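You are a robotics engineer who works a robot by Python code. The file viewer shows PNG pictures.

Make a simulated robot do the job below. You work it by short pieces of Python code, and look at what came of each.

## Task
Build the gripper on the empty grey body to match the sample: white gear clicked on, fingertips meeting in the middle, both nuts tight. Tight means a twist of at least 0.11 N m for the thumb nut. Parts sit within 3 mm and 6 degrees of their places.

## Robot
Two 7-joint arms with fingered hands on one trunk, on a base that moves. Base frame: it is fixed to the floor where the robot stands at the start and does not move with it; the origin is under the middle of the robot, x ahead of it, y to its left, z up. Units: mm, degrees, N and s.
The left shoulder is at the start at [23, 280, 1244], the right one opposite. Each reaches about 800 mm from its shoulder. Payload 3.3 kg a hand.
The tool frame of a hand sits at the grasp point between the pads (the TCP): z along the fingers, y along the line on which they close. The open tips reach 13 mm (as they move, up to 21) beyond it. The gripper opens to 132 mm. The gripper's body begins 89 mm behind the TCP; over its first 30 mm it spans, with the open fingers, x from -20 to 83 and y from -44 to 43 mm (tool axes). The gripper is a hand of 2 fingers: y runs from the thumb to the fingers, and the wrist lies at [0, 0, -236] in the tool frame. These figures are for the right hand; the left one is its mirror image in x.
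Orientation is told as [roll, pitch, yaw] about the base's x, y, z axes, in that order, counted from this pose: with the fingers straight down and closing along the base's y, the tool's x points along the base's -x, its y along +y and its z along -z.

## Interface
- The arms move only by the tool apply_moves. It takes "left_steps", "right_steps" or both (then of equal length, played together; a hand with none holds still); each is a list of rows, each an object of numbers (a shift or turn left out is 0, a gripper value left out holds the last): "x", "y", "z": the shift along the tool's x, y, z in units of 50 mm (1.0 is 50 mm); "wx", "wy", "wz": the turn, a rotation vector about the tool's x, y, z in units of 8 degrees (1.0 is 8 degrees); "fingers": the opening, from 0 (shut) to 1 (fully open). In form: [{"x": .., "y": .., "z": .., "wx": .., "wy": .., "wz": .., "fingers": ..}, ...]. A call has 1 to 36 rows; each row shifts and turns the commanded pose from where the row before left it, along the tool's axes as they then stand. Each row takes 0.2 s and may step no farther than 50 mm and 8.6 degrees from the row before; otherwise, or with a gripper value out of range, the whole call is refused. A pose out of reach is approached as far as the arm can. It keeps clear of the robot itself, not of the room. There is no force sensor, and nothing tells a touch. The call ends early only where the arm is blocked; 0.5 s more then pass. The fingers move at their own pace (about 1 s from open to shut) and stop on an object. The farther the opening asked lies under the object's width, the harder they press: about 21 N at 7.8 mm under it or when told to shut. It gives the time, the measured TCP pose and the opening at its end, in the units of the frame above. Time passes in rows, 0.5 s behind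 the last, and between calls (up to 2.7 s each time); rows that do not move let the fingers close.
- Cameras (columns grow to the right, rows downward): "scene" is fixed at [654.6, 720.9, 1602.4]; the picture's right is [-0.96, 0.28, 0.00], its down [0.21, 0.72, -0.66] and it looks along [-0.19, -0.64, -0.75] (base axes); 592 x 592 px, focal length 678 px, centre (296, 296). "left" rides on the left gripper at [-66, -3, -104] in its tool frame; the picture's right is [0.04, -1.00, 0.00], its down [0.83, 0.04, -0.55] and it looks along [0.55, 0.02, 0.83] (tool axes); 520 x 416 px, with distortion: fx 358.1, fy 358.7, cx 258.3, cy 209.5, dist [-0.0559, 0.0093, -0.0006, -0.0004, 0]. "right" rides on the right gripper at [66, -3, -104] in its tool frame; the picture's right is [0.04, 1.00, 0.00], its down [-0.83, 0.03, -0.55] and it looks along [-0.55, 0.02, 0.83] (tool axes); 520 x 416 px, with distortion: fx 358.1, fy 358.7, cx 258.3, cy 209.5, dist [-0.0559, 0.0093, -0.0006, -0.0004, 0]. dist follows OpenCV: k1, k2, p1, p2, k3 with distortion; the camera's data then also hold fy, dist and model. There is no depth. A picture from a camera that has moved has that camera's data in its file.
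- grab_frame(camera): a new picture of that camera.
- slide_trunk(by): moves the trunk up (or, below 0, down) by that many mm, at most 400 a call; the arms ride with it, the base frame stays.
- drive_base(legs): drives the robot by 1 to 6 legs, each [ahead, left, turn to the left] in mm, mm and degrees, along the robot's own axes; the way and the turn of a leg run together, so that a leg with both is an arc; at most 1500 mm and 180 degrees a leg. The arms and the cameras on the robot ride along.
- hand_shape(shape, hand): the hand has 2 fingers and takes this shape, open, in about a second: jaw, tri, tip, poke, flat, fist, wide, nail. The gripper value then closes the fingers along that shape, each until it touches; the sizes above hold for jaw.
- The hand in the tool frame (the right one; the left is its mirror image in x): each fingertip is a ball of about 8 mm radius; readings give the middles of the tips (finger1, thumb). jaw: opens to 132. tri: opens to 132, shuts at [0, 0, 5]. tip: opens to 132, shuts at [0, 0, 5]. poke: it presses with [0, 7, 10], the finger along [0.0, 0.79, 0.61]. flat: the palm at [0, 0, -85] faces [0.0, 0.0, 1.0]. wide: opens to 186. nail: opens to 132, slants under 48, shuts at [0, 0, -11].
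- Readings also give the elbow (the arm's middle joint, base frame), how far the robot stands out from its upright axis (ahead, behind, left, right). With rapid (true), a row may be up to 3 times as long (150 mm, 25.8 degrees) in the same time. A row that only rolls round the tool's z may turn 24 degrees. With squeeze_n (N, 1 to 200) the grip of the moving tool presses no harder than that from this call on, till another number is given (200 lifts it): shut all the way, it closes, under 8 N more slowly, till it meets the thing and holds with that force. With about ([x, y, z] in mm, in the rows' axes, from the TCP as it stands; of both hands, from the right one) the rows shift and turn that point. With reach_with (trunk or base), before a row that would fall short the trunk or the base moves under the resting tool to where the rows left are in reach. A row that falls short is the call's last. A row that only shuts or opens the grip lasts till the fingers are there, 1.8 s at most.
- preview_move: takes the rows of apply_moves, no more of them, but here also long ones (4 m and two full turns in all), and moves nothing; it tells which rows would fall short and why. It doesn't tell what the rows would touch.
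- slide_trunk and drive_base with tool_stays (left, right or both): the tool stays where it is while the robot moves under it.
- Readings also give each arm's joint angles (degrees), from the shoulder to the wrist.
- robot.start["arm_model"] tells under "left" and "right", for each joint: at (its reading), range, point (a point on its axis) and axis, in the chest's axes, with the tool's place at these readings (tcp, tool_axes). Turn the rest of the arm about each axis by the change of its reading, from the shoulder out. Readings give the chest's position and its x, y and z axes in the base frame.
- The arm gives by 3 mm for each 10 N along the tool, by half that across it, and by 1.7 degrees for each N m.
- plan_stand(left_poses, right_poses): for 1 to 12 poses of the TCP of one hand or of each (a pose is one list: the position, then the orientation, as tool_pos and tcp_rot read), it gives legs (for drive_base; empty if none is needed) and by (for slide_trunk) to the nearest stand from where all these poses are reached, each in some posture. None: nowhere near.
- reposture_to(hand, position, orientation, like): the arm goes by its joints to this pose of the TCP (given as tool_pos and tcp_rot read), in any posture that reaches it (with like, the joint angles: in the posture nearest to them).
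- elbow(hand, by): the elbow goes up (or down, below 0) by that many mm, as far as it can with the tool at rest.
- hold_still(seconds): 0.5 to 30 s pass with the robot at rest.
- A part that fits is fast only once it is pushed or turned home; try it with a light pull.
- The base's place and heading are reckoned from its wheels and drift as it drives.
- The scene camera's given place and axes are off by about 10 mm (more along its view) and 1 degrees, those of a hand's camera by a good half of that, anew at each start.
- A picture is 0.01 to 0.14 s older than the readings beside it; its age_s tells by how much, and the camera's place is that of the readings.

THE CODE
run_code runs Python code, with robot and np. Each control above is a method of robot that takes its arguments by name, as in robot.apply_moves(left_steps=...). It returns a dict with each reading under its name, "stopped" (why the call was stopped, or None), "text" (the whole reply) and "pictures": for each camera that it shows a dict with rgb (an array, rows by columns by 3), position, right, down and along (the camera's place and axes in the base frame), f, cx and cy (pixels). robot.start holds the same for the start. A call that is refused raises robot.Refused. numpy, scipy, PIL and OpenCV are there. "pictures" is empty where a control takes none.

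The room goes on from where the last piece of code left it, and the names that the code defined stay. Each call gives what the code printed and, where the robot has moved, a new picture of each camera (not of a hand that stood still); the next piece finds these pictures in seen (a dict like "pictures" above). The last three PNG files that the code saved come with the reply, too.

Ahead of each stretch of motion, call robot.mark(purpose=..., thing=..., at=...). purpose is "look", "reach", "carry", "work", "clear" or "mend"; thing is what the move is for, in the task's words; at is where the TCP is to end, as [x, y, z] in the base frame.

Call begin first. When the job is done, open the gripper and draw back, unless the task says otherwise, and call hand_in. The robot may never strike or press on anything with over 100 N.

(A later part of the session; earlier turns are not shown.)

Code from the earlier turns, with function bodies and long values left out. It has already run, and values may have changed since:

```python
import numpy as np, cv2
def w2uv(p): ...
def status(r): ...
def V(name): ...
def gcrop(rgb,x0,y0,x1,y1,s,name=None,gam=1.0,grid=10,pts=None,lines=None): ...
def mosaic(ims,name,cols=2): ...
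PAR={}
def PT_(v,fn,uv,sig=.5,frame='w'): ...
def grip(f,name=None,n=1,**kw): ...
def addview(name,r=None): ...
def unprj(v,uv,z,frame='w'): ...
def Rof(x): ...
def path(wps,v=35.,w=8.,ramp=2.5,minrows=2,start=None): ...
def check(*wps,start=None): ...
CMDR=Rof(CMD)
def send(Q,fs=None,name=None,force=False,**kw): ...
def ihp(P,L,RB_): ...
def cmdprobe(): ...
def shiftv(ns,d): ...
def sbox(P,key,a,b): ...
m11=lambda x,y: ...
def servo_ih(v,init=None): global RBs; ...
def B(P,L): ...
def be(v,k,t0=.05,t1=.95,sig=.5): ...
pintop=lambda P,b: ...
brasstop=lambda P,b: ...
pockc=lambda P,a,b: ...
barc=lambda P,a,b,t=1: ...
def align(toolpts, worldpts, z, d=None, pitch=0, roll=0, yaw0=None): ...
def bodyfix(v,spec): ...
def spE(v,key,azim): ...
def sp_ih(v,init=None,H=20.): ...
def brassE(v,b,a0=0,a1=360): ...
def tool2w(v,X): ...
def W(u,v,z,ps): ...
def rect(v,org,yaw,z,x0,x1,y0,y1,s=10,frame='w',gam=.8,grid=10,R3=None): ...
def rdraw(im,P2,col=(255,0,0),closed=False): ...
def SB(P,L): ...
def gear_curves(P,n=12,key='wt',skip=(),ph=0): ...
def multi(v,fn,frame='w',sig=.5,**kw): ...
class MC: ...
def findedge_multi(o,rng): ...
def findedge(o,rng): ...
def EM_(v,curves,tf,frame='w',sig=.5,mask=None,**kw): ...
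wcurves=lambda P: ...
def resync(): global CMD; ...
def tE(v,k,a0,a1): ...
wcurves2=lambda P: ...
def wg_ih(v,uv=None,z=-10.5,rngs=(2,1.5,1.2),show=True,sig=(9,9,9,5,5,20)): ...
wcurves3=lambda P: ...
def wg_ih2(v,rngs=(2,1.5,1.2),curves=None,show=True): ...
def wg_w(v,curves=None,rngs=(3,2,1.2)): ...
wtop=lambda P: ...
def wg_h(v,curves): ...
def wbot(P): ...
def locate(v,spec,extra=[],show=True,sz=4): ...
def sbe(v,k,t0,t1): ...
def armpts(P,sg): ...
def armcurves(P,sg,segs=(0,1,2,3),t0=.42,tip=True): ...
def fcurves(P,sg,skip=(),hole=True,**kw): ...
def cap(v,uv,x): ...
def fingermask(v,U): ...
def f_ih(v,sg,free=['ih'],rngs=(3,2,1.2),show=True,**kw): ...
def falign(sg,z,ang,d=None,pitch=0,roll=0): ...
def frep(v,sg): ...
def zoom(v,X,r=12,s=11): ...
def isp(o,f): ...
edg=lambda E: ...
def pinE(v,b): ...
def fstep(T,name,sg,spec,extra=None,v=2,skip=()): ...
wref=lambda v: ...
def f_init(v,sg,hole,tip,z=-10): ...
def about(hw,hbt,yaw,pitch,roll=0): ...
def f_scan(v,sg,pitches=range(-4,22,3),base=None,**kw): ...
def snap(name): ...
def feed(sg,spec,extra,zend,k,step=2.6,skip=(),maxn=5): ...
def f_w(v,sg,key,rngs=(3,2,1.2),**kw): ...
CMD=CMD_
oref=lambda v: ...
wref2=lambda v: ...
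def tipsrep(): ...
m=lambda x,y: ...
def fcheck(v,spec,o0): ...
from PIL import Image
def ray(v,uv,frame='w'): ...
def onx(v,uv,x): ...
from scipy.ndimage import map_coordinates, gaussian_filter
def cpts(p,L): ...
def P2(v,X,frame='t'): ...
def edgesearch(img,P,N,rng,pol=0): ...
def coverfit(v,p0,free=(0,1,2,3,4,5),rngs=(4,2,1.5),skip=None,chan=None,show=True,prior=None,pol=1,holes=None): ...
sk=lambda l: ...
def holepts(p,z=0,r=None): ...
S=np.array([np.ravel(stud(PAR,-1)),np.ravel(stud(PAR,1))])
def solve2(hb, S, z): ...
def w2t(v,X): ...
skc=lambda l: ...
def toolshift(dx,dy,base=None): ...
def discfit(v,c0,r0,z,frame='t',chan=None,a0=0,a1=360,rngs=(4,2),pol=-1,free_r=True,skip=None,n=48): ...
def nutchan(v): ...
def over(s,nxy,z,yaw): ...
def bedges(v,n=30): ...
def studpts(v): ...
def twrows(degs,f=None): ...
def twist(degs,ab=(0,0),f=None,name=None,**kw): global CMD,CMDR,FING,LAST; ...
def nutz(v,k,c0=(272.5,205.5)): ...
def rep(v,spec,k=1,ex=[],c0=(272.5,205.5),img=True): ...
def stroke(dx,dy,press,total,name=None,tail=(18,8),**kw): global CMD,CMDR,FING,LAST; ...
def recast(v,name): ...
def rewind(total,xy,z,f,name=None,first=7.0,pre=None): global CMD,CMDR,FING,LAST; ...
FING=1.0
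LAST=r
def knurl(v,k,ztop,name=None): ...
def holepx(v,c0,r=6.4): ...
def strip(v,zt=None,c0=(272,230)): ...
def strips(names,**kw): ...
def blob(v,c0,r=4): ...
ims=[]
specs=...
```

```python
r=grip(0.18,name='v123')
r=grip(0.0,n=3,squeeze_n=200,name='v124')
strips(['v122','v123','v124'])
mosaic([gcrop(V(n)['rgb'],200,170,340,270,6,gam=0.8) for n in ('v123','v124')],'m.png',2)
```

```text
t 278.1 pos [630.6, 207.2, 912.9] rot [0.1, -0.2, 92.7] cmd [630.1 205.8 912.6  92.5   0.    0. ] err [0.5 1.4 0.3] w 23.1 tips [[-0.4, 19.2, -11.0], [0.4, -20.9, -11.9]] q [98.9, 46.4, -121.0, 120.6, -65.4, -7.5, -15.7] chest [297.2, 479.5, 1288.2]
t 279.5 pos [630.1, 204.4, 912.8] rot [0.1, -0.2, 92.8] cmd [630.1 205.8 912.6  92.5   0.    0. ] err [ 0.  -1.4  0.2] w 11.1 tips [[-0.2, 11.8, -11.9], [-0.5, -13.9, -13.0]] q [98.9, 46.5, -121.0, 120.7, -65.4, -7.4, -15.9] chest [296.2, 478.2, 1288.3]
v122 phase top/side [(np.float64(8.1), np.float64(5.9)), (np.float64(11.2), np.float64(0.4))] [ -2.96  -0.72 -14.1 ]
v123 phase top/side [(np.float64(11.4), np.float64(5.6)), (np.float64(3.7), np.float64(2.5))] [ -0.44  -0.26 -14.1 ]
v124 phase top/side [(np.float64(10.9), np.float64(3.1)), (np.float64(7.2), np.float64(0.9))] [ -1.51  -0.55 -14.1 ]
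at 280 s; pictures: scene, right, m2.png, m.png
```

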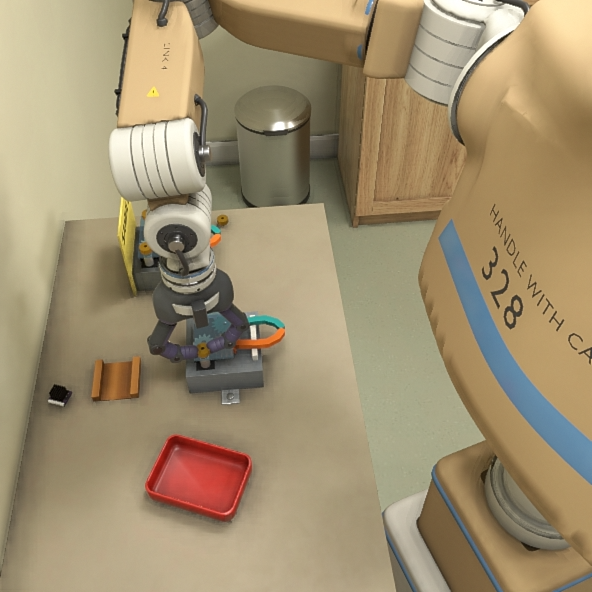

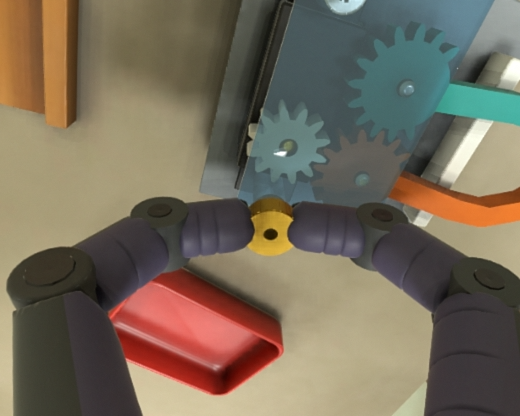

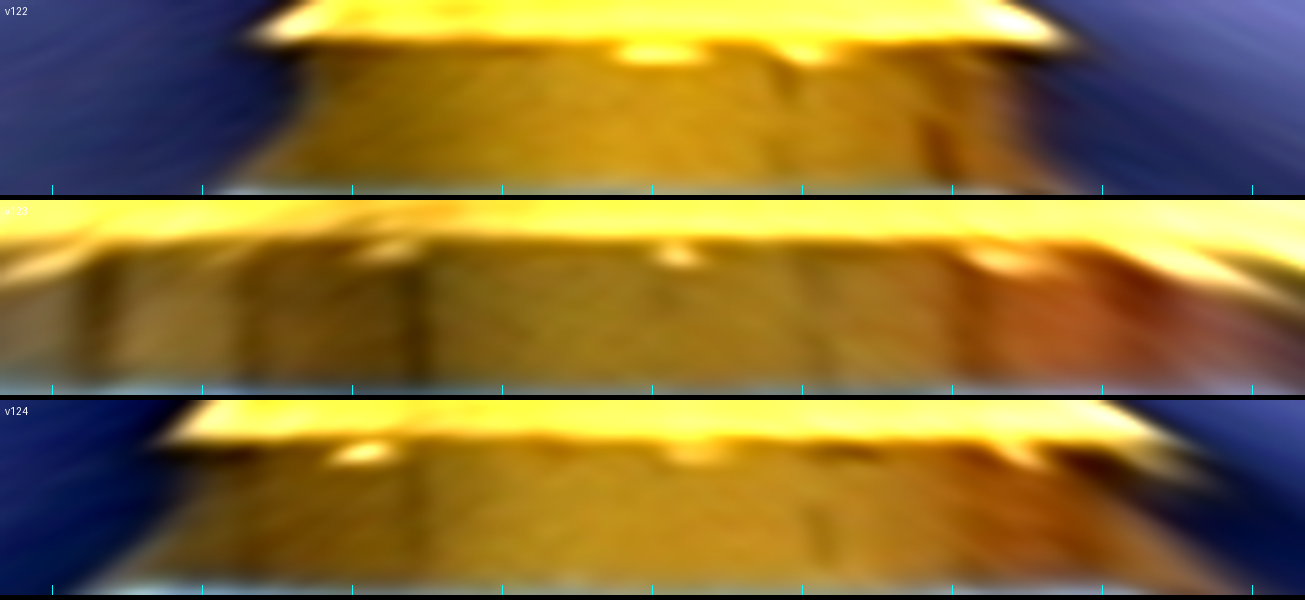

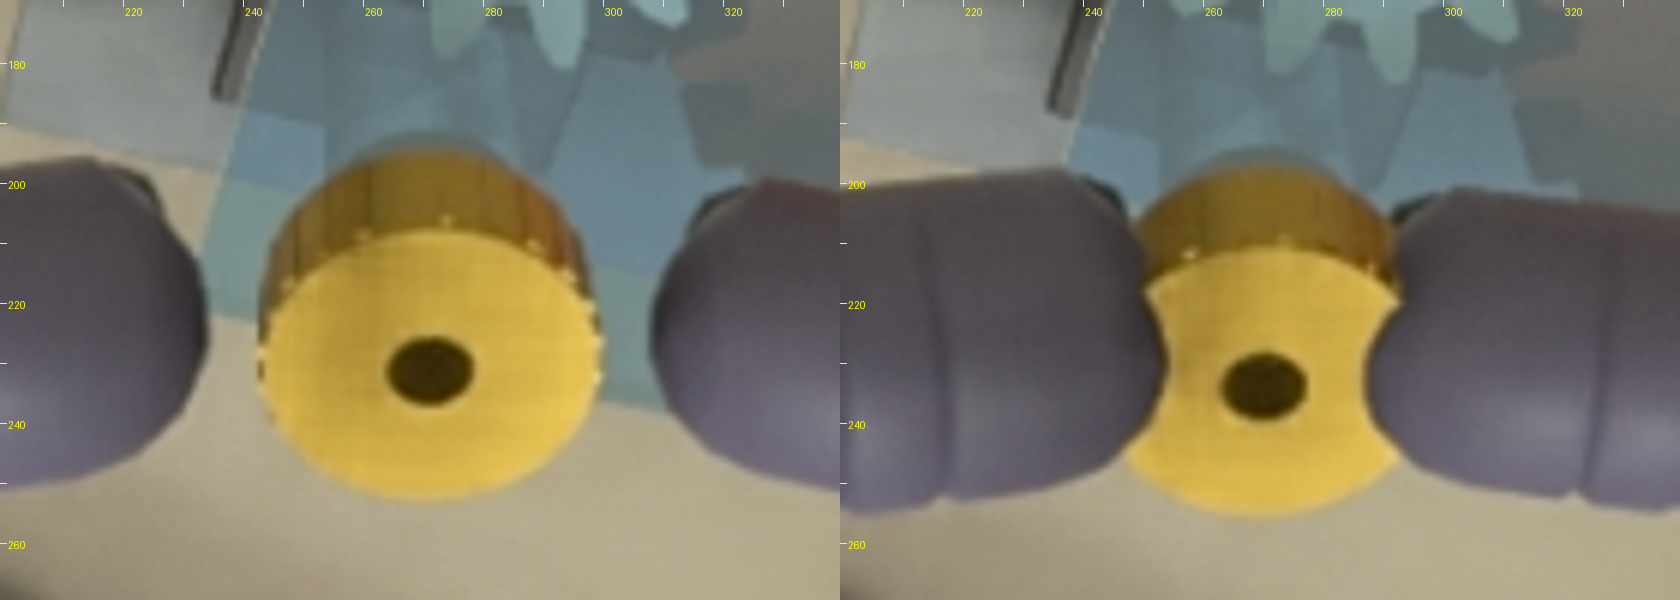

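```python
def rowsmove(rows,name=None,**kw):
    """rows: (dx,dy,dz,deg_cw,fingers)"""
    global CMD,CMDR,LAST,FING
    r=robot.apply_moves(right_steps=[dict(x=a/50,y=b/50,z=c/50,wz=d/8,fingers=f) if (a or b or c) else dict(wz=d/8,fingers=f) for a,b,c,d,f in rows],**kw)
    for a,b,c,d,f in rows:
        xy=toolshift(a,b); CMD=np.array([xy[0],xy[1],CMD[2]-c,CMD[3]-d,0,0])
    CMDR=Rof(CMD); LAST=r; FING=rows[-1][4]
    if r['stopped']: print('STOPPED',r['stopped'],r['text'])
    status(r)
    if name: addview(name,r)
    return r
r=rowsmove([(-2.0,0,0,4,0.0),(0,0,0,18.5,0.0)],'v125')
strips(['v123','v124','v125'])
mosaic([gcrop(V(n)['rgb'],200,170,340,270,6,gam=0.8) for n in ('v124','v125')],'m.png',2)
```

```text
t 280.5 pos [630.9, 207.7, 912.7] rot [0.2, 0.3, 70.3] cmd [630.01 207.8  912.6   70.     0.     0.  ] err [ 0.89 -0.1   0.1 ] w 10.5 tips [[-0.2, 11.8, -11.9], [-0.5, -13.9, -13.0]] q [97.3, 46.2, -118.6, 120.2, -67.2, -7.5, 6.8] chest [295.9, 478.4, 1288.3]
v123 phase top/side [(np.float64(11.4), np.float64(5.6)), (np.float64(3.7), np.float64(2.5))] [ -0.44  -0.26 -14.1 ]
v124 phase top/side [(np.float64(10.9), np.float64(3.1)), (np.float64(7.2), np.float64(0.9))] [ -1.51  -0.55 -14.1 ]
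v125 phase top/side [(np.float64(4.2), np.float64(6.7)), (np.float64(11.0), np.float64(1.1))] [  1.26  -0.94 -14.1 ]
at 280 s; pictures: scene, right, m2.png, m.png
```

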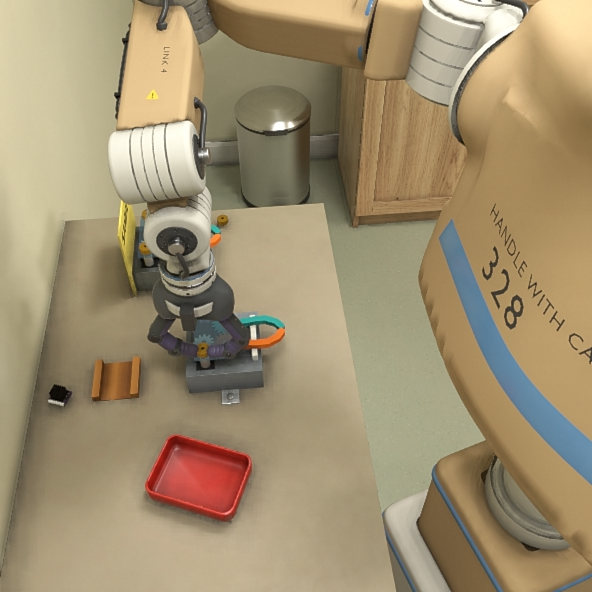

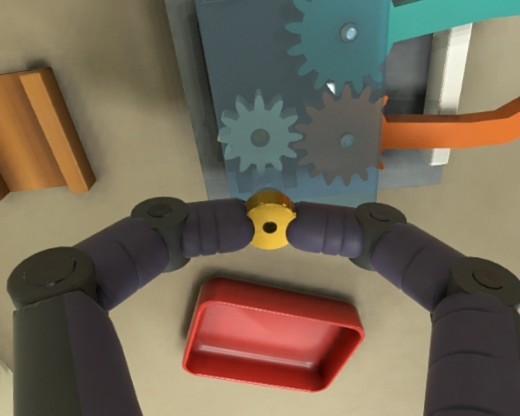

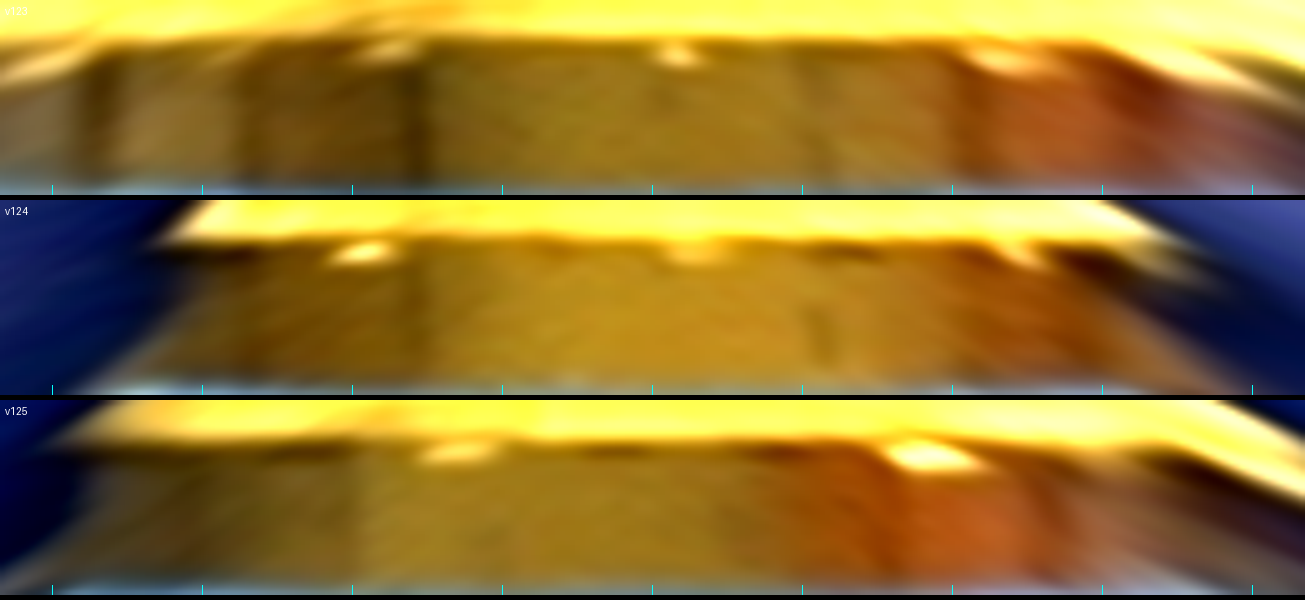

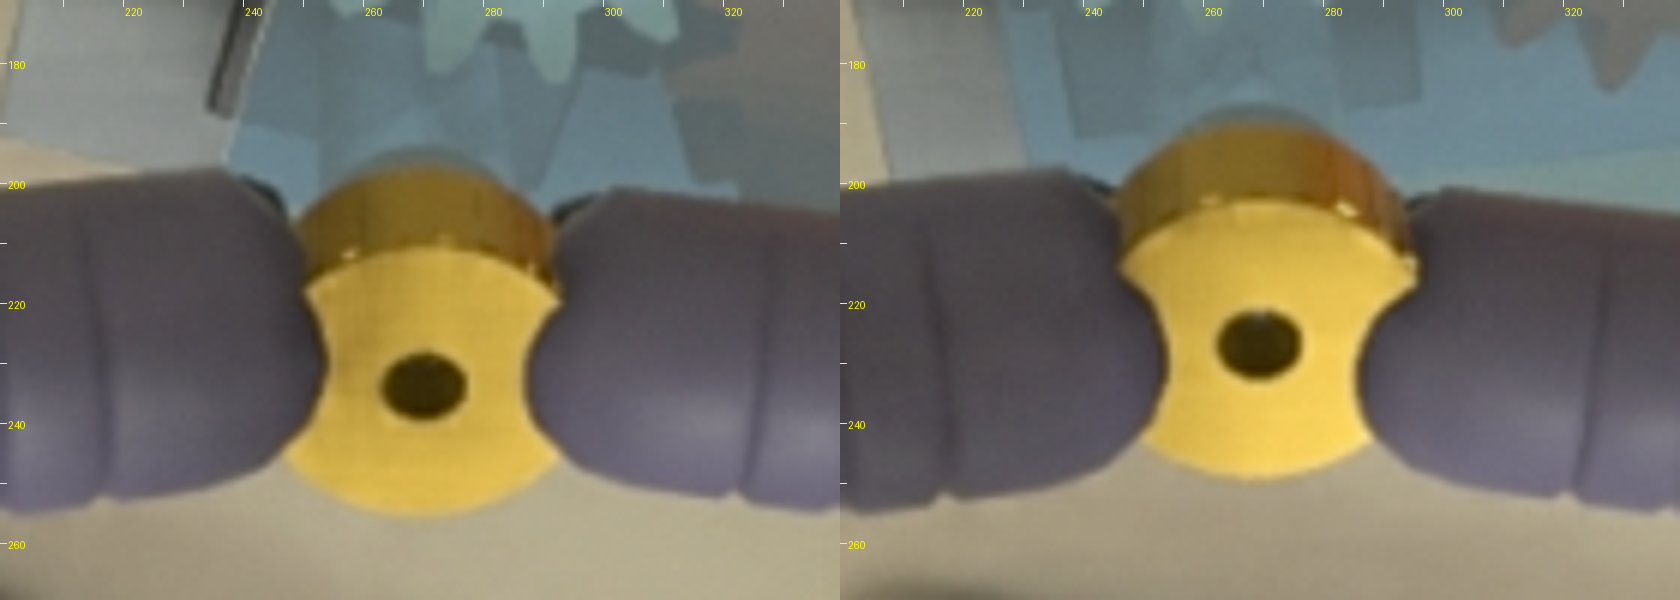

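```python
for n in ('v93','v95','v96'):
    v=V(n)
    cam=np.ravel(tool2w(v,np.array([[66.,-3,-104]]))); a0=np.degrees(np.arctan2(-93-cam[1],545-cam[0]))
    c=unprj(v,{'v93':(261,22),'v95':(264,28),'v96':(263,22)}[n],862.6); c=np.array(c[:2])-8.9*np.array([np.cos(np.radians(154)),np.sin(np.radians(154))])
    x,Pm,rm=discfit(v,c,8.85,862.6,frame='w',chan=nutchan(v),a0=154-60,a1=154+60,rngs=(5,2),free_r=False,n=25); print(n,np.round(x,2),round(rm,2),np.round(w2uv(x[:2]),1))
print('A',np.round(unprj(V('v93'),(268.1,184.2),862.6),1),np.round(unprj(V('v95'),(273.5,205.5),862.6),1))
nutB=x[:2].copy()
wp=[[630.0,206.5,925,70],[626,190,944,72],[556,-55,945,83],[nutB[0],nutB[1]+2,915,85],[nutB[0],nutB[1],872,85]]
print(check(*wp)); print(np.round(path(wp),1))
```

```text
v93 [544.7  -93.61   8.85] 0.23 [ -26.8 -275.1]
v95 [544.38 -93.97   8.85] 0.27 [ -27.1 -275.5]
v96 [544.63 -94.11   8.85] 0.21 [ -26.8 -275.6]
A [483.5 -69.9 862.6] [482.9 -70.9 862.6]
every row is in reach
[[630.  207.4 919.3  70.    0.    0. ]
 [628.5 199.9 937.5  70.8   0.    0. ]
 [620.7 169.6 944.3  73.5   0.    0. ]
 [611.9 137.2 944.5  75.3   0.    0. ]
 [602.8 104.9 944.7  76.7   0.    0. ]
 [593.6  72.7 944.8  78.    0.    0. ]
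 [584.3  40.5 944.9  79.2   0.    0. ]
 [574.8   8.3 945.   80.4   0.    0. ]
 [565.3 -23.8 945.   81.6   0.    0. ]
 [555.7 -55.9 945.   83.    0.    0. ]
 [547.  -83.7 929.6  84.6   0.    0. ]
 [544.6 -93.4 898.8  85.    0.    0. ]
 [544.6 -94.1 878.7  85.    0.    0. ]
 [544.6 -94.1 872.   85.    0.    0. ]]
at 280 s; pictures: scene
```

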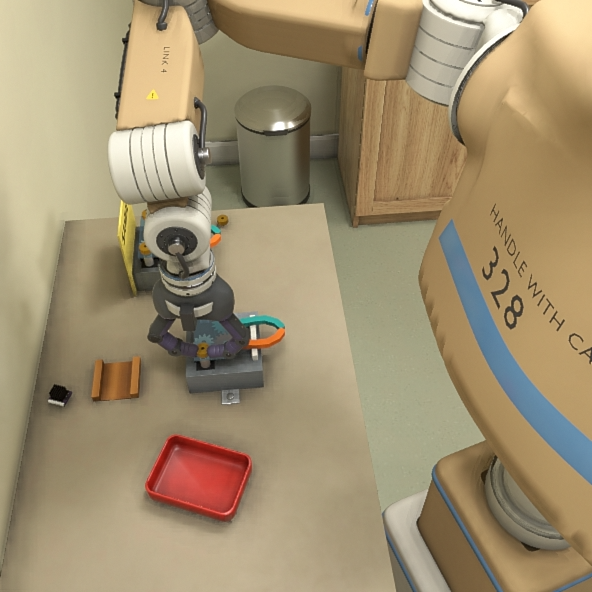

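```python
robot.mark(purpose='clear',thing='thumb nut',at=[626.,190.,944.])
r=grip(0.215,name='v126')
robot.mark(purpose='reach',thing='second thumb nut',at=[float(nutB[0]),float(nutB[1]),847.5])
wp[-1][2]=866
Q=path(wp,ramp=3)
r=send(Q,[0.215]*len(Q),'v127')
v=V('v127')
zt=866+0.3-862.6
x,Pm,rm=discfit(v,(0,0),8.85,zt,chan=nutchan(v),rngs=(8,4,2)); print(x,rm)
gcrop(v['rgb'],190,140,350,260,7,'m.png',gam=0.8,pts=[(Pm,'red')]);
strips(['v125','v126'])
```

```text
t 281.7 pos [630.3, 208.3, 912.5] rot [0.2, 0.4, 70.3] cmd [630.01 207.8  912.6   70.     0.     0.  ] err [ 0.29  0.5  -0.1 ] w 28.1 tips [[-0.3, 22.0, -10.6], [-0.3, -23.6, -12.3]] q [97.4, 46.1, -118.6, 120.4, -67.3, -7.4, 7.2] chest [297.0, 478.6, 1288.1]
t 285.2 pos [546.1, -95.1, 865.5] rot [0.2, 0.0, 85.1] cmd [544.63 -94.11 866.    85.     0.     0.  ] err [ 1.47 -0.99 -0.5 ] w 28.1 tips [[-0.3, 22.0, -10.6], [-0.3, -23.6, -12.3]] q [93.2, 93.7, -125.4, 93.6, -57.5, -2.2, -79.9] chest [294.5, 477.5, 1298.1]
[ 1.09 -0.43  9.98] 1.2092142878293117
v125 phase top/side [(np.float64(4.2), np.float64(6.7)), (np.float64(11.0), np.float64(1.1))] [  1.26  -0.94 -14.1 ]
v126 phase top/side [(np.float64(6.3), np.float64(0.8)), (np.float64(11.3), np.float64(2.3))] [  1.76  -1.47 -14.1 ]
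at 285 s; pictures: scene, right, m.png, m2.png
```

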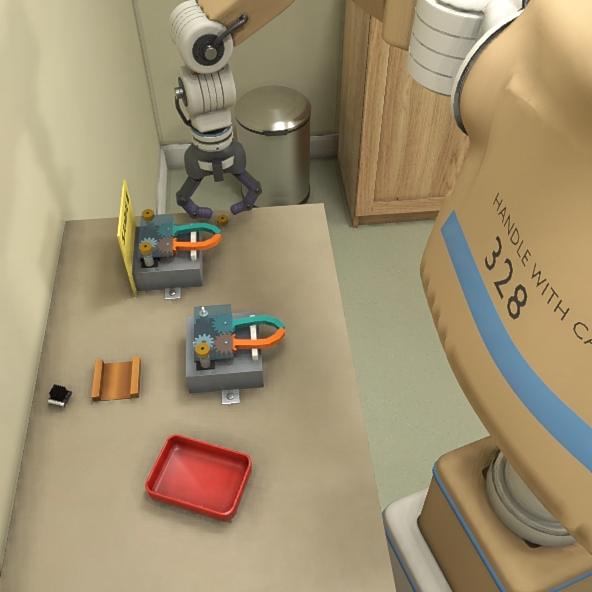

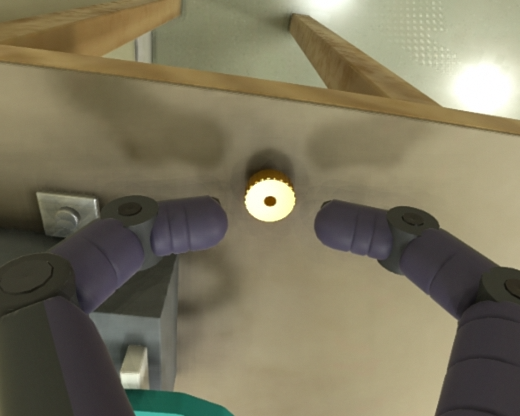

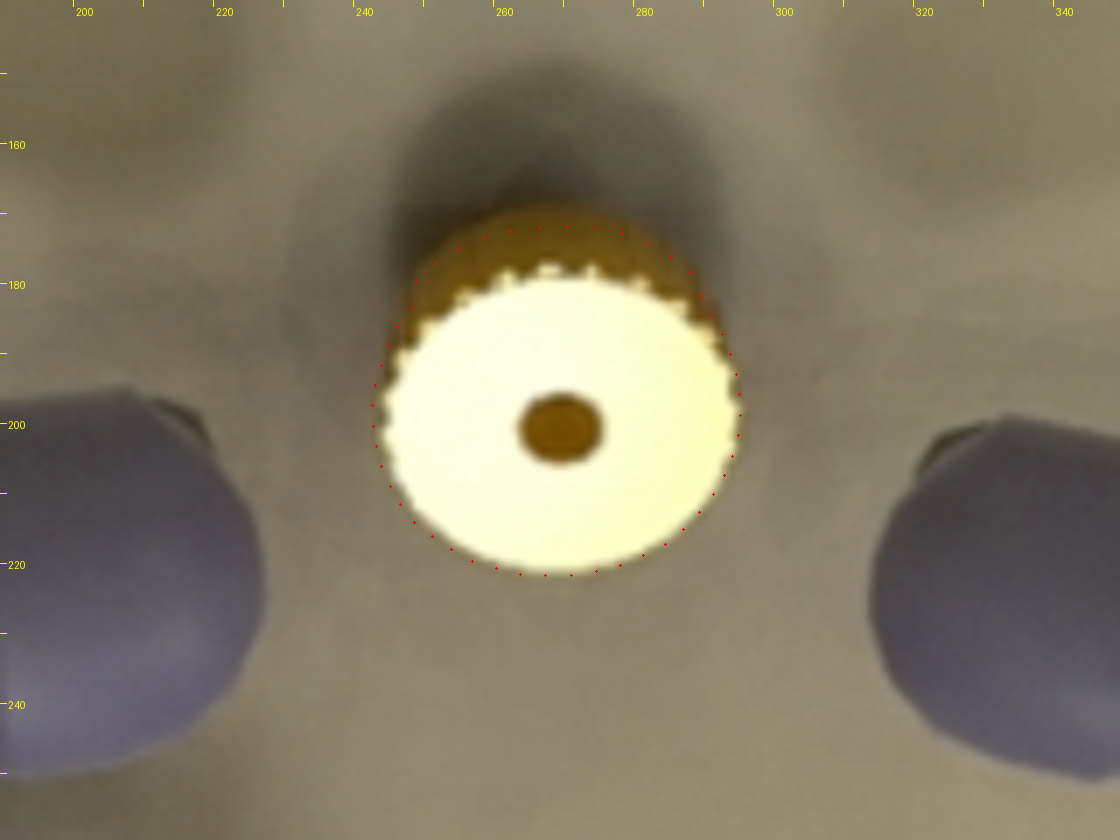

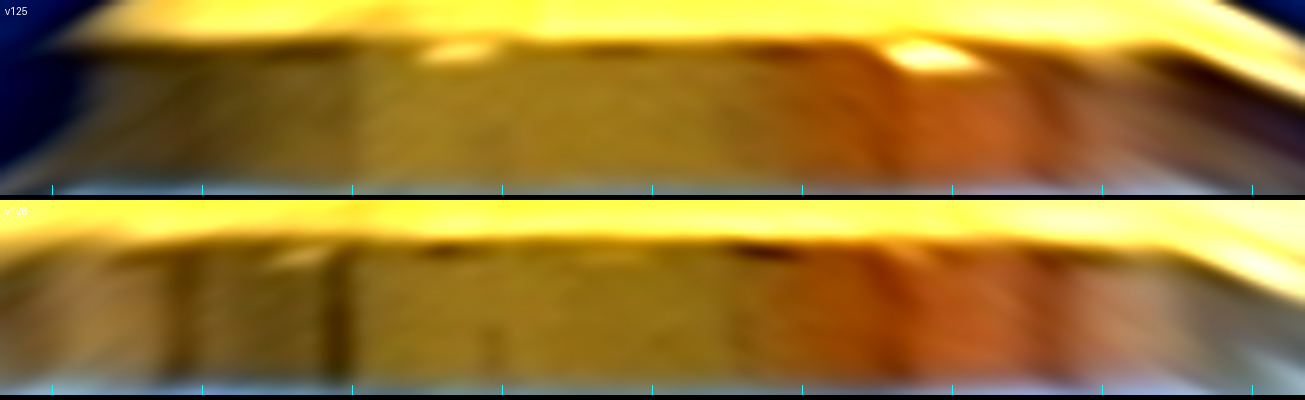

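```python
from PIL import ImageDraw
def topface(v,zt=-14.6,c0=(270,231),s=22,R=9.5):
    c,ax=holepx(v,c0); X0=unprj(v,c,zt,frame='t')
    g1=np.arange(-R,R,1/s); xx,yy=np.meshgrid(-g1,g1,indexing='ij')
    P=P2(v,np.c_[X0[0]+xx.ravel(),X0[1]+yy.ravel(),np.full(xx.size,zt)]); im=v['rgb'].astype(float)
    g=map_coordinates(im[...,0]+im[...,1],[P[:,1],P[:,0]],order=3).reshape(xx.shape)
    # hole outline harmonics
    th=np.linspace(0,2*np.pi,120,endpoint=False); rr=np.arange(1.2,3.2,0.02)
    P=P2(v,np.c_[(X0[0]+np.outer(np.cos(th),rr)).ravel(),(X0[1]+np.outer(np.sin(th),rr)).ravel(),np.full(len(th)*len(rr),zt)])
    h=map_coordinates(im[...,0]+im[...,1],[P[:,1],P[:,0]],order=3).reshape(len(th),len(rr))
    lo=np.median(h[:,:8]); hi=np.median(h[:,-8:]); rad=np.array([rr[np.argmax(x>(lo+hi)/2)] for x in h])
    F=np.fft.rfft(rad)/60
    return g,F,np.hypot(xx,yy)
names=['v108','v109','v110','v116','v117','v118','v119','v120','v121','v123','v124','v125','v126']
ims=[]
for n in names:
    g,F,rr=topface(V(n),c0=(270,231) if n not in('v121','v124','v125','v126') else {'v121':(270,237),'v124':(270,234),'v125':(269,227),'v126':(268,226)}[n])
    print(n,np.round(np.abs(F[3:17])*100,1))
    m=(rr>2.8)&(rr<4.5); mu=np.median(g[m])
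    im=Image.fromarray(np.clip((g-mu)*5+128,0,255).astype(np.uint8)).resize((330,330)).convert('RGB'); ImageDraw.Draw(im).text((5,5),n,fill='red'); ims.append(im)
M=Image.new('RGB',(1650,990))
for i,im in enumerate(ims): M.paste(im,((i%5)*330,(i//5)*330))
M.save('m.png')
```

```text
v108 [0.8 0.6 0.6 0.2 0.6 0.7 0.6 0.4 0.9 0.7 0.7 1.  0.2 0.6]
v109 [1.2 0.6 1.6 0.8 1.1 0.3 0.7 0.1 0.5 0.6 0.3 0.5 0.3 0.4]
v110 [1.6 1.6 0.6 1.3 0.6 0.6 1.5 0.8 0.1 0.5 0.3 0.4 0.7 0.3]
v116 [1.6 1.5 0.3 0.5 0.8 0.9 0.8 0.7 0.3 0.3 0.4 0.5 0.2 0.3]
v117 [7.1 7.6 5.5 7.2 5.4 3.9 4.7 3.  2.8 2.  1.4 0.1 0.1 0.6]
v118 [1.1 0.9 1.3 1.3 0.6 1.2 0.7 0.2 0.9 0.5 0.4 0.3 0.6 0.2]
v119 [2.3 1.1 1.  0.6 0.7 0.7 0.3 0.5 0.6 0.1 0.8 0.6 0.4 0.4]
v120 [1.1 1.  0.8 1.1 0.9 0.4 1.4 1.2 0.9 0.4 0.8 0.6 0.2 0.4]
v121 [2.3 0.9 1.7 1.1 1.1 0.6 0.6 0.2 0.4 0.7 0.3 0.3 0.7 0. ]
v123 [1.3 1.4 1.2 0.3 1.8 0.5 0.4 0.5 0.5 0.8 0.2 0.1 0.3 0.1]
v124 [0.8 2.5 0.3 0.7 0.8 0.3 0.8 0.6 0.7 0.5 0.8 0.7 0.1 0.4]
v125 [3.3 2.1 2.1 0.4 1.7 0.7 0.8 0.8 0.3 1.1 0.6 0.4 0.2 0.7]
v126 [2.4 1.5 1.  1.4 0.4 0.9 0.2 0.7 0.4 0.6 0.5 0.3 0.3 0.3]
at 285 s; pictures: m.png
```

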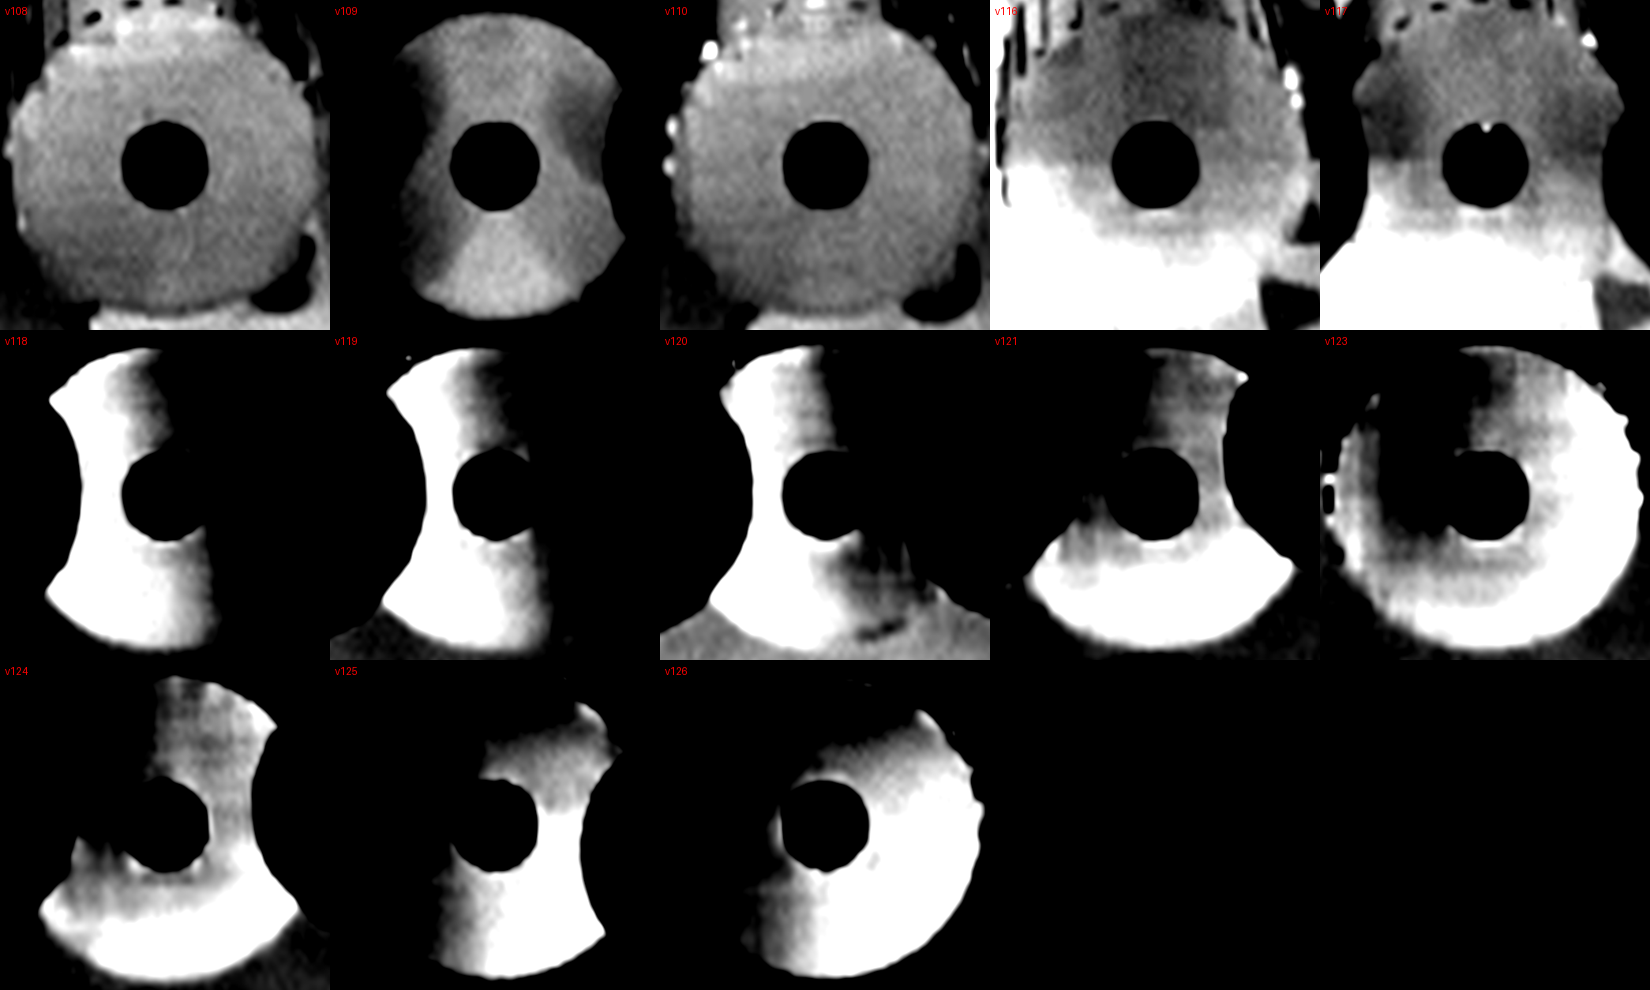

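```python
v=V('v127'); c,ax=holepx(v,(270,201)); print(c,ax)
im=v['rgb'].astype(float)
for z in (2.5,3.5,4.5):
    x,Pm,rm=discfit(v,unprj(v,c,z,frame='t'),8.8,z,chan=im.sum(2),rngs=(3,2)); print(z,np.round(unprj(v,c,z,frame='t'),2),np.round(x,2),round(rm,2))
v=V('v126'); im=v['rgb'].astype(float); c6,_=holepx(v,(268,226)); print(discfit(v,unprj(v,c6,-14.6,frame='t'),8.8,-14.6,chan=im[...,0]-im[...,2],rngs=(3,2))[0])
for n in ('v51','v52','v53'): print(n,PAR['d_'+n])
```

```text
[269.7  200.75] [5.94 5.03]
2.5 [ 0.76 -0.18  2.5 ] [ 0.8  -0.21  8.86] 0.25
3.5 [ 0.14 -0.11  3.5 ] [ 0.18 -0.14  8.95] 0.25
4.5 [-0.48 -0.03  4.5 ] [-0.44 -0.06  9.03] 0.25
[ 2.16 -1.46  8.94]
v51 [-0.18 -0.14  0.66 -0.04  0.03  0.1 ]
v52 [-0.09 -0.35 -0.83 -0.05  0.02  0.09]
v53 [ 0.27 -0.58 -0.16 -0.06  0.04  0.08]
at 285 s; pictures: none, as the robot has not moved
```

```python
xy=toolshift(-0.3,-0.1)
Q=np.array([[xy[0],xy[1],z,85,0,0] for z in (863,856,850.5,847.4)])
r=send(Q,[0.215]*4,'v128')
r=grip(0.0,n=3,squeeze_n=9,name='v129')
for n in ('v128','v129'):
    c,ax=holepx(V(n),(270,229)); print(n,c,ax,np.round(unprj(V(n),c,-14.3,frame='t'),2))
mosaic([gcrop(V(n)['rgb'],200,170,340,270,6,gam=0.8) for n in ('v128','v129')],'m.png',2)
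```

```text
t 286.5 pos [546.6, -94.8, 848.6] rot [0.1, 0.0, 85.1] cmd [544.75 -93.82 847.4   85.     0.     0.  ] err [ 1.85 -0.98  1.2 ] w 28.1 tips [[-0.3, 22.0, -10.6], [-0.3, -23.6, -12.3]] q [90.1, 91.2, -128.2, 91.9, -51.5, -1.2, -79.0] chest [294.5, 477.5, 1298.1]
t 288.0 pos [546.3, -94.9, 848.5] rot [0.1, 0.0, 85.1] cmd [544.75 -93.82 847.4   85.     0.     0.  ] err [ 1.55 -1.08  1.1 ] w 12.8 tips [[-0.6, 13.4, -12.2], [0.6, -15.7, -12.2]] q [90.1, 91.2, -128.2, 91.9, -51.5, -1.3, -79.0] chest [294.5, 477.5, 1298.1]
v128 [271.39 228.46] [6.67 5.38] [  0.86  -0.31 -14.3 ]
v129 [267.57 230.86] [6.81 5.35] [ -0.12  -1.48 -14.3 ]
at 288 s; pictures: scene, right, m.png
```

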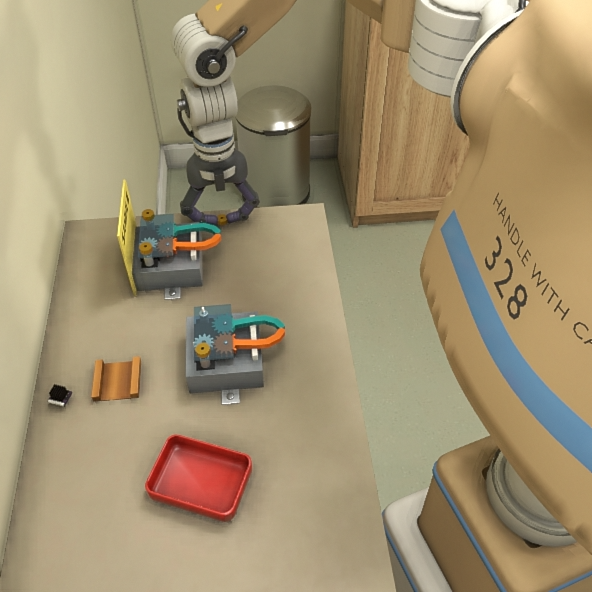

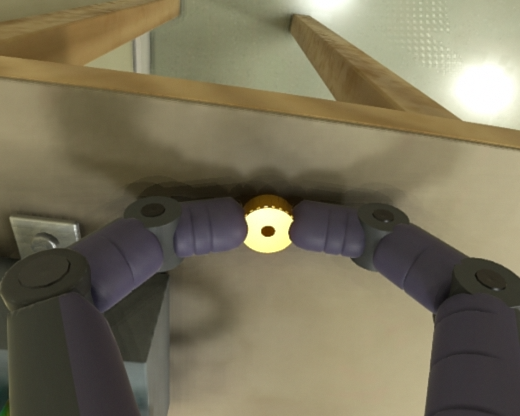

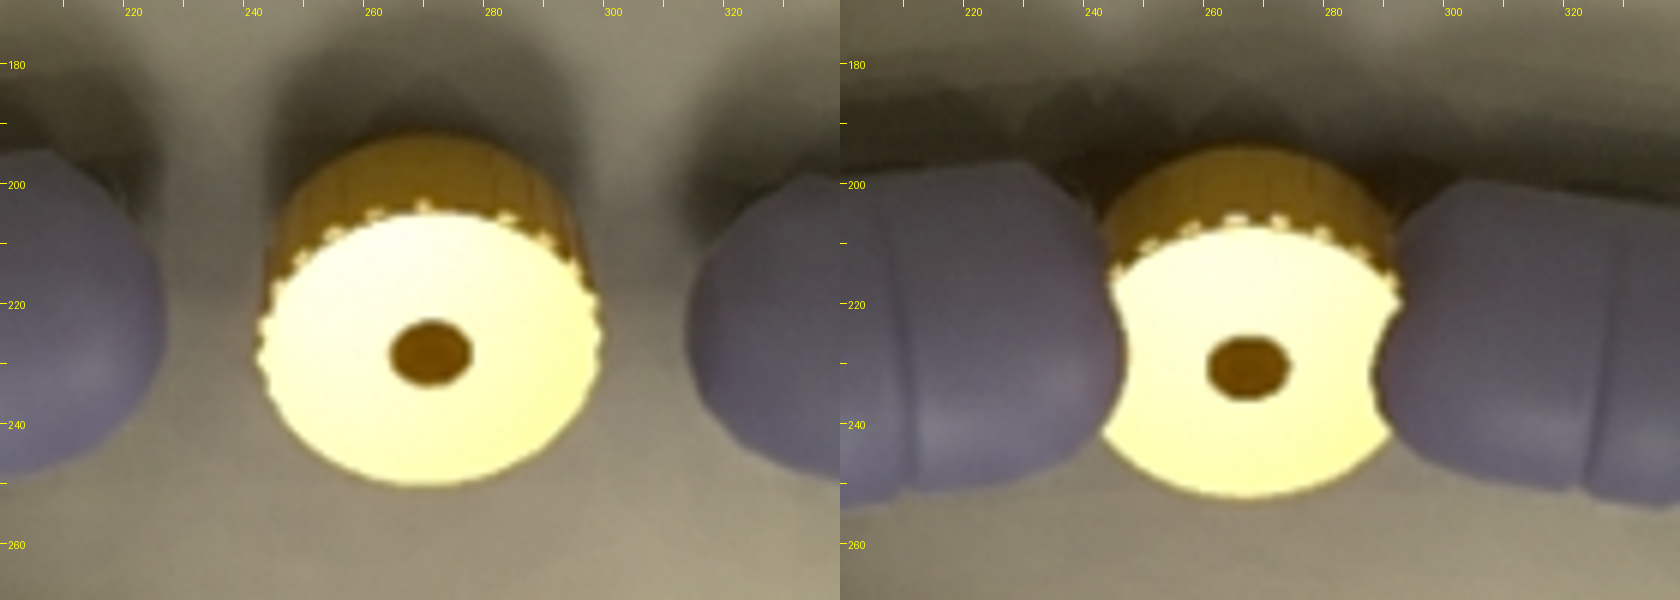

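```python
robot.mark(purpose='carry',thing='second thumb nut',at=[float(S[0][0]),float(S[0][1]),916.])
nxy=(0.6,-1.5)
tg=over(S[0],nxy,921.5,233); print(np.round(tg,2))
wp=[[CMD[0],CMD[1],880,85],[CMD[0],CMD[1]+2,925,87],[556,-55,946,112],[tg[0]-5,tg[1]-14,944,220],tg]
print(check(*wp)); Q=path(wp,ramp=3,w=8.3); print(np.round(Q,1))
r=send(Q,[0]*len(Q),'v130')
v=V('v130'); Image.fromarray(v['rgb']).resize((1040,832),Image.LANCZOS).save('h.png')
print([l for l in r['text'].split('\n') if 'allow' in l])
```

```text
[617.53 135.55 921.5  233.     0.     0.  ]
every row is in reach
[[544.8 -93.8 853.2  85.    0.    0. ]
 [544.8 -93.8 870.5  85.    0.    0. ]
 [544.8 -93.5 899.4  85.4   0.    0. ]
 [545.3 -89.1 931.   89.1   0.    0. ]
 [548.9 -77.2 940.3  97.3   0.    0. ]
 [552.9 -64.8 944.8 105.6   0.    0. ]
 [556.9 -52.3 946.  113.8   0.    0. ]
 [560.9 -39.2 946.  122.    0.    0. ]
 [565.2 -25.5 946.  130.2   0.    0. ]
 [569.6 -11.3 945.9 138.4   0.    0. ]
 [574.1   3.1 945.9 146.7   0.    0. ]
 [578.7  17.7 945.8 154.9   0.    0. ]
 [583.3  32.2 945.7 163.1   0.    0. ]
 [587.9  46.7 945.6 171.3   0.    0. ]
 [592.4  60.8 945.4 179.6   0.    0. ]
 [596.9  74.6 945.2 187.8   0.    0. ]
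 [601.2  87.7 945.  196.    0.    0. ]
 [605.3 100.2 944.7 204.2   0.    0. ]
 [609.2 111.8 944.3 212.4   0.    0. ]
 [612.8 122.4 943.9 220.7   0.    0. ]
 [615.5 130.  933.6 227.5   0.    0. ]
 [617.  134.2 924.3 231.6   0.    0. ]
 [617.5 135.6 921.5 233.    0.    0. ]]
t 293.1 pos [618.3, 135.2, 924.0] rot [0.0, -0.2, -126.8] cmd [617.53 135.55 921.5  233.     0.     0.  ] err [ 0.77 -0.35  2.5 ] w 11.7 tips [[0.2, 12.4, -10.5], [0.0, -15.7, -12.6]] q [95.4, 62.3, -114.9, 121.3, -71.3, -8.5, -170.2] chest [295.8, 479.2, 1296.4]
["right joints allow a turn about the tool's z of: [340.0, 0.0]"]
at 293 s; pictures: scene, right, h.png
```

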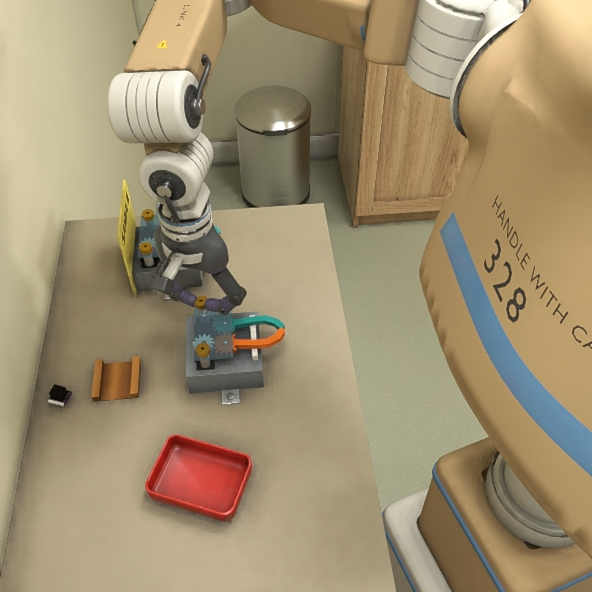

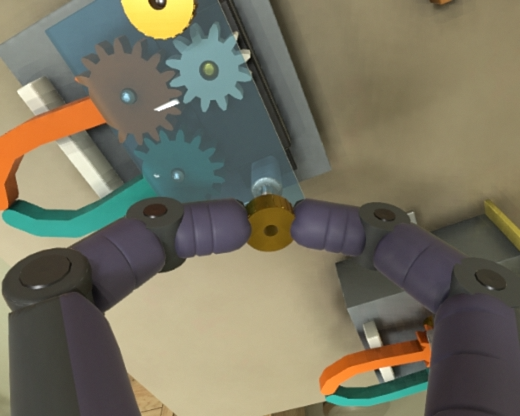

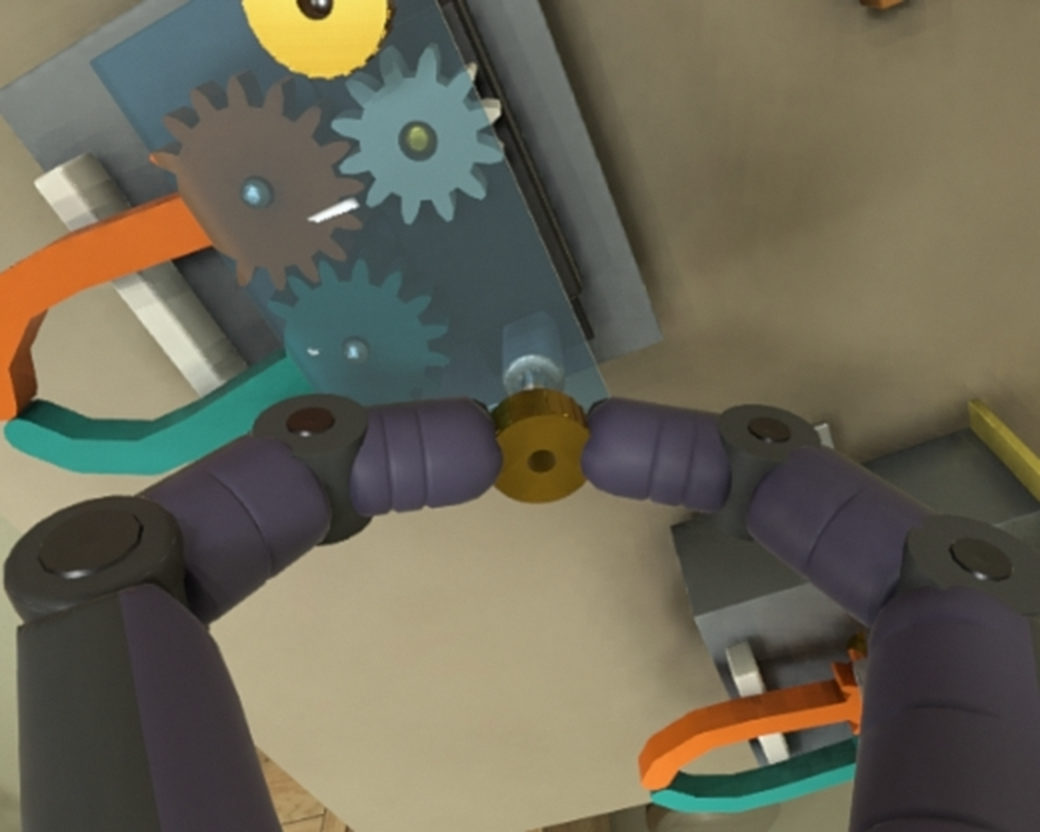

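```python
v=V('v130')
spN233=[('u+',0.03,0.55),('v-',0.85,0.97),('v+',0.03,0.4),('u-',0.85,0.97),('bar0',0.3,0.55),('bar1',0.35,0.55),('bar0',0.8,0.95)]
ex=[PT_(v,lambda P:pintop(P,1),(128.2,96.3),0.8),PT_(v,lambda P:pintop(P,-1),(177.5,175.5),0.8)]
o=locate(v,spN233,ex)
St=w2t(v,S); print(np.round(St[0],2))
c,ax=holepx(v,(270,230)); print(c,ax,[np.round(unprj(v,c,z,frame='t'),2) for z in (-14.5,-15,-15.5)])
for z in (-14.5,-15.5):
    x,Pm,rm=discfit(v,unprj(v,c,z,frame='t'),8.8,z,chan=nutchan(v),a0=135,a1=225,rngs=(3,2),free_r=False); print(x)
gcrop(v['rgb'],0,0,360,270,4,'m.png',gam=0.8,pts=[(bedges(v),'red'),(studpts(v),'yellow'),(c[None],'cyan')])
mosaic([gcrop(V(n)['rgb'],235,170,305,260,9,gam=0.7,pts=[(studpts(v),'red')] if n=='v130' else None) for n in ('v129','v130')],'m2.png',2)
```

```text
d_v130 [ 0.18  0.7   0.99  0.06 -0.01  0.08] +- [0.1  0.12 0.13 0.1  0.11 0.07]
rms {'v130': 0.44}
[-0.06 -1.23  0.88]
[270.45 230.15] [6.59 5.58] [array([  0.34,  -0.59, -14.5 ]), array([  0.71,  -0.63, -15.  ]), array([  1.08,  -0.67, -15.5 ])]
[ 0.6 -1.1  8.8]
[ 1.45 -1.18  8.8 ]
at 293 s; pictures: m.png, m2.png
```

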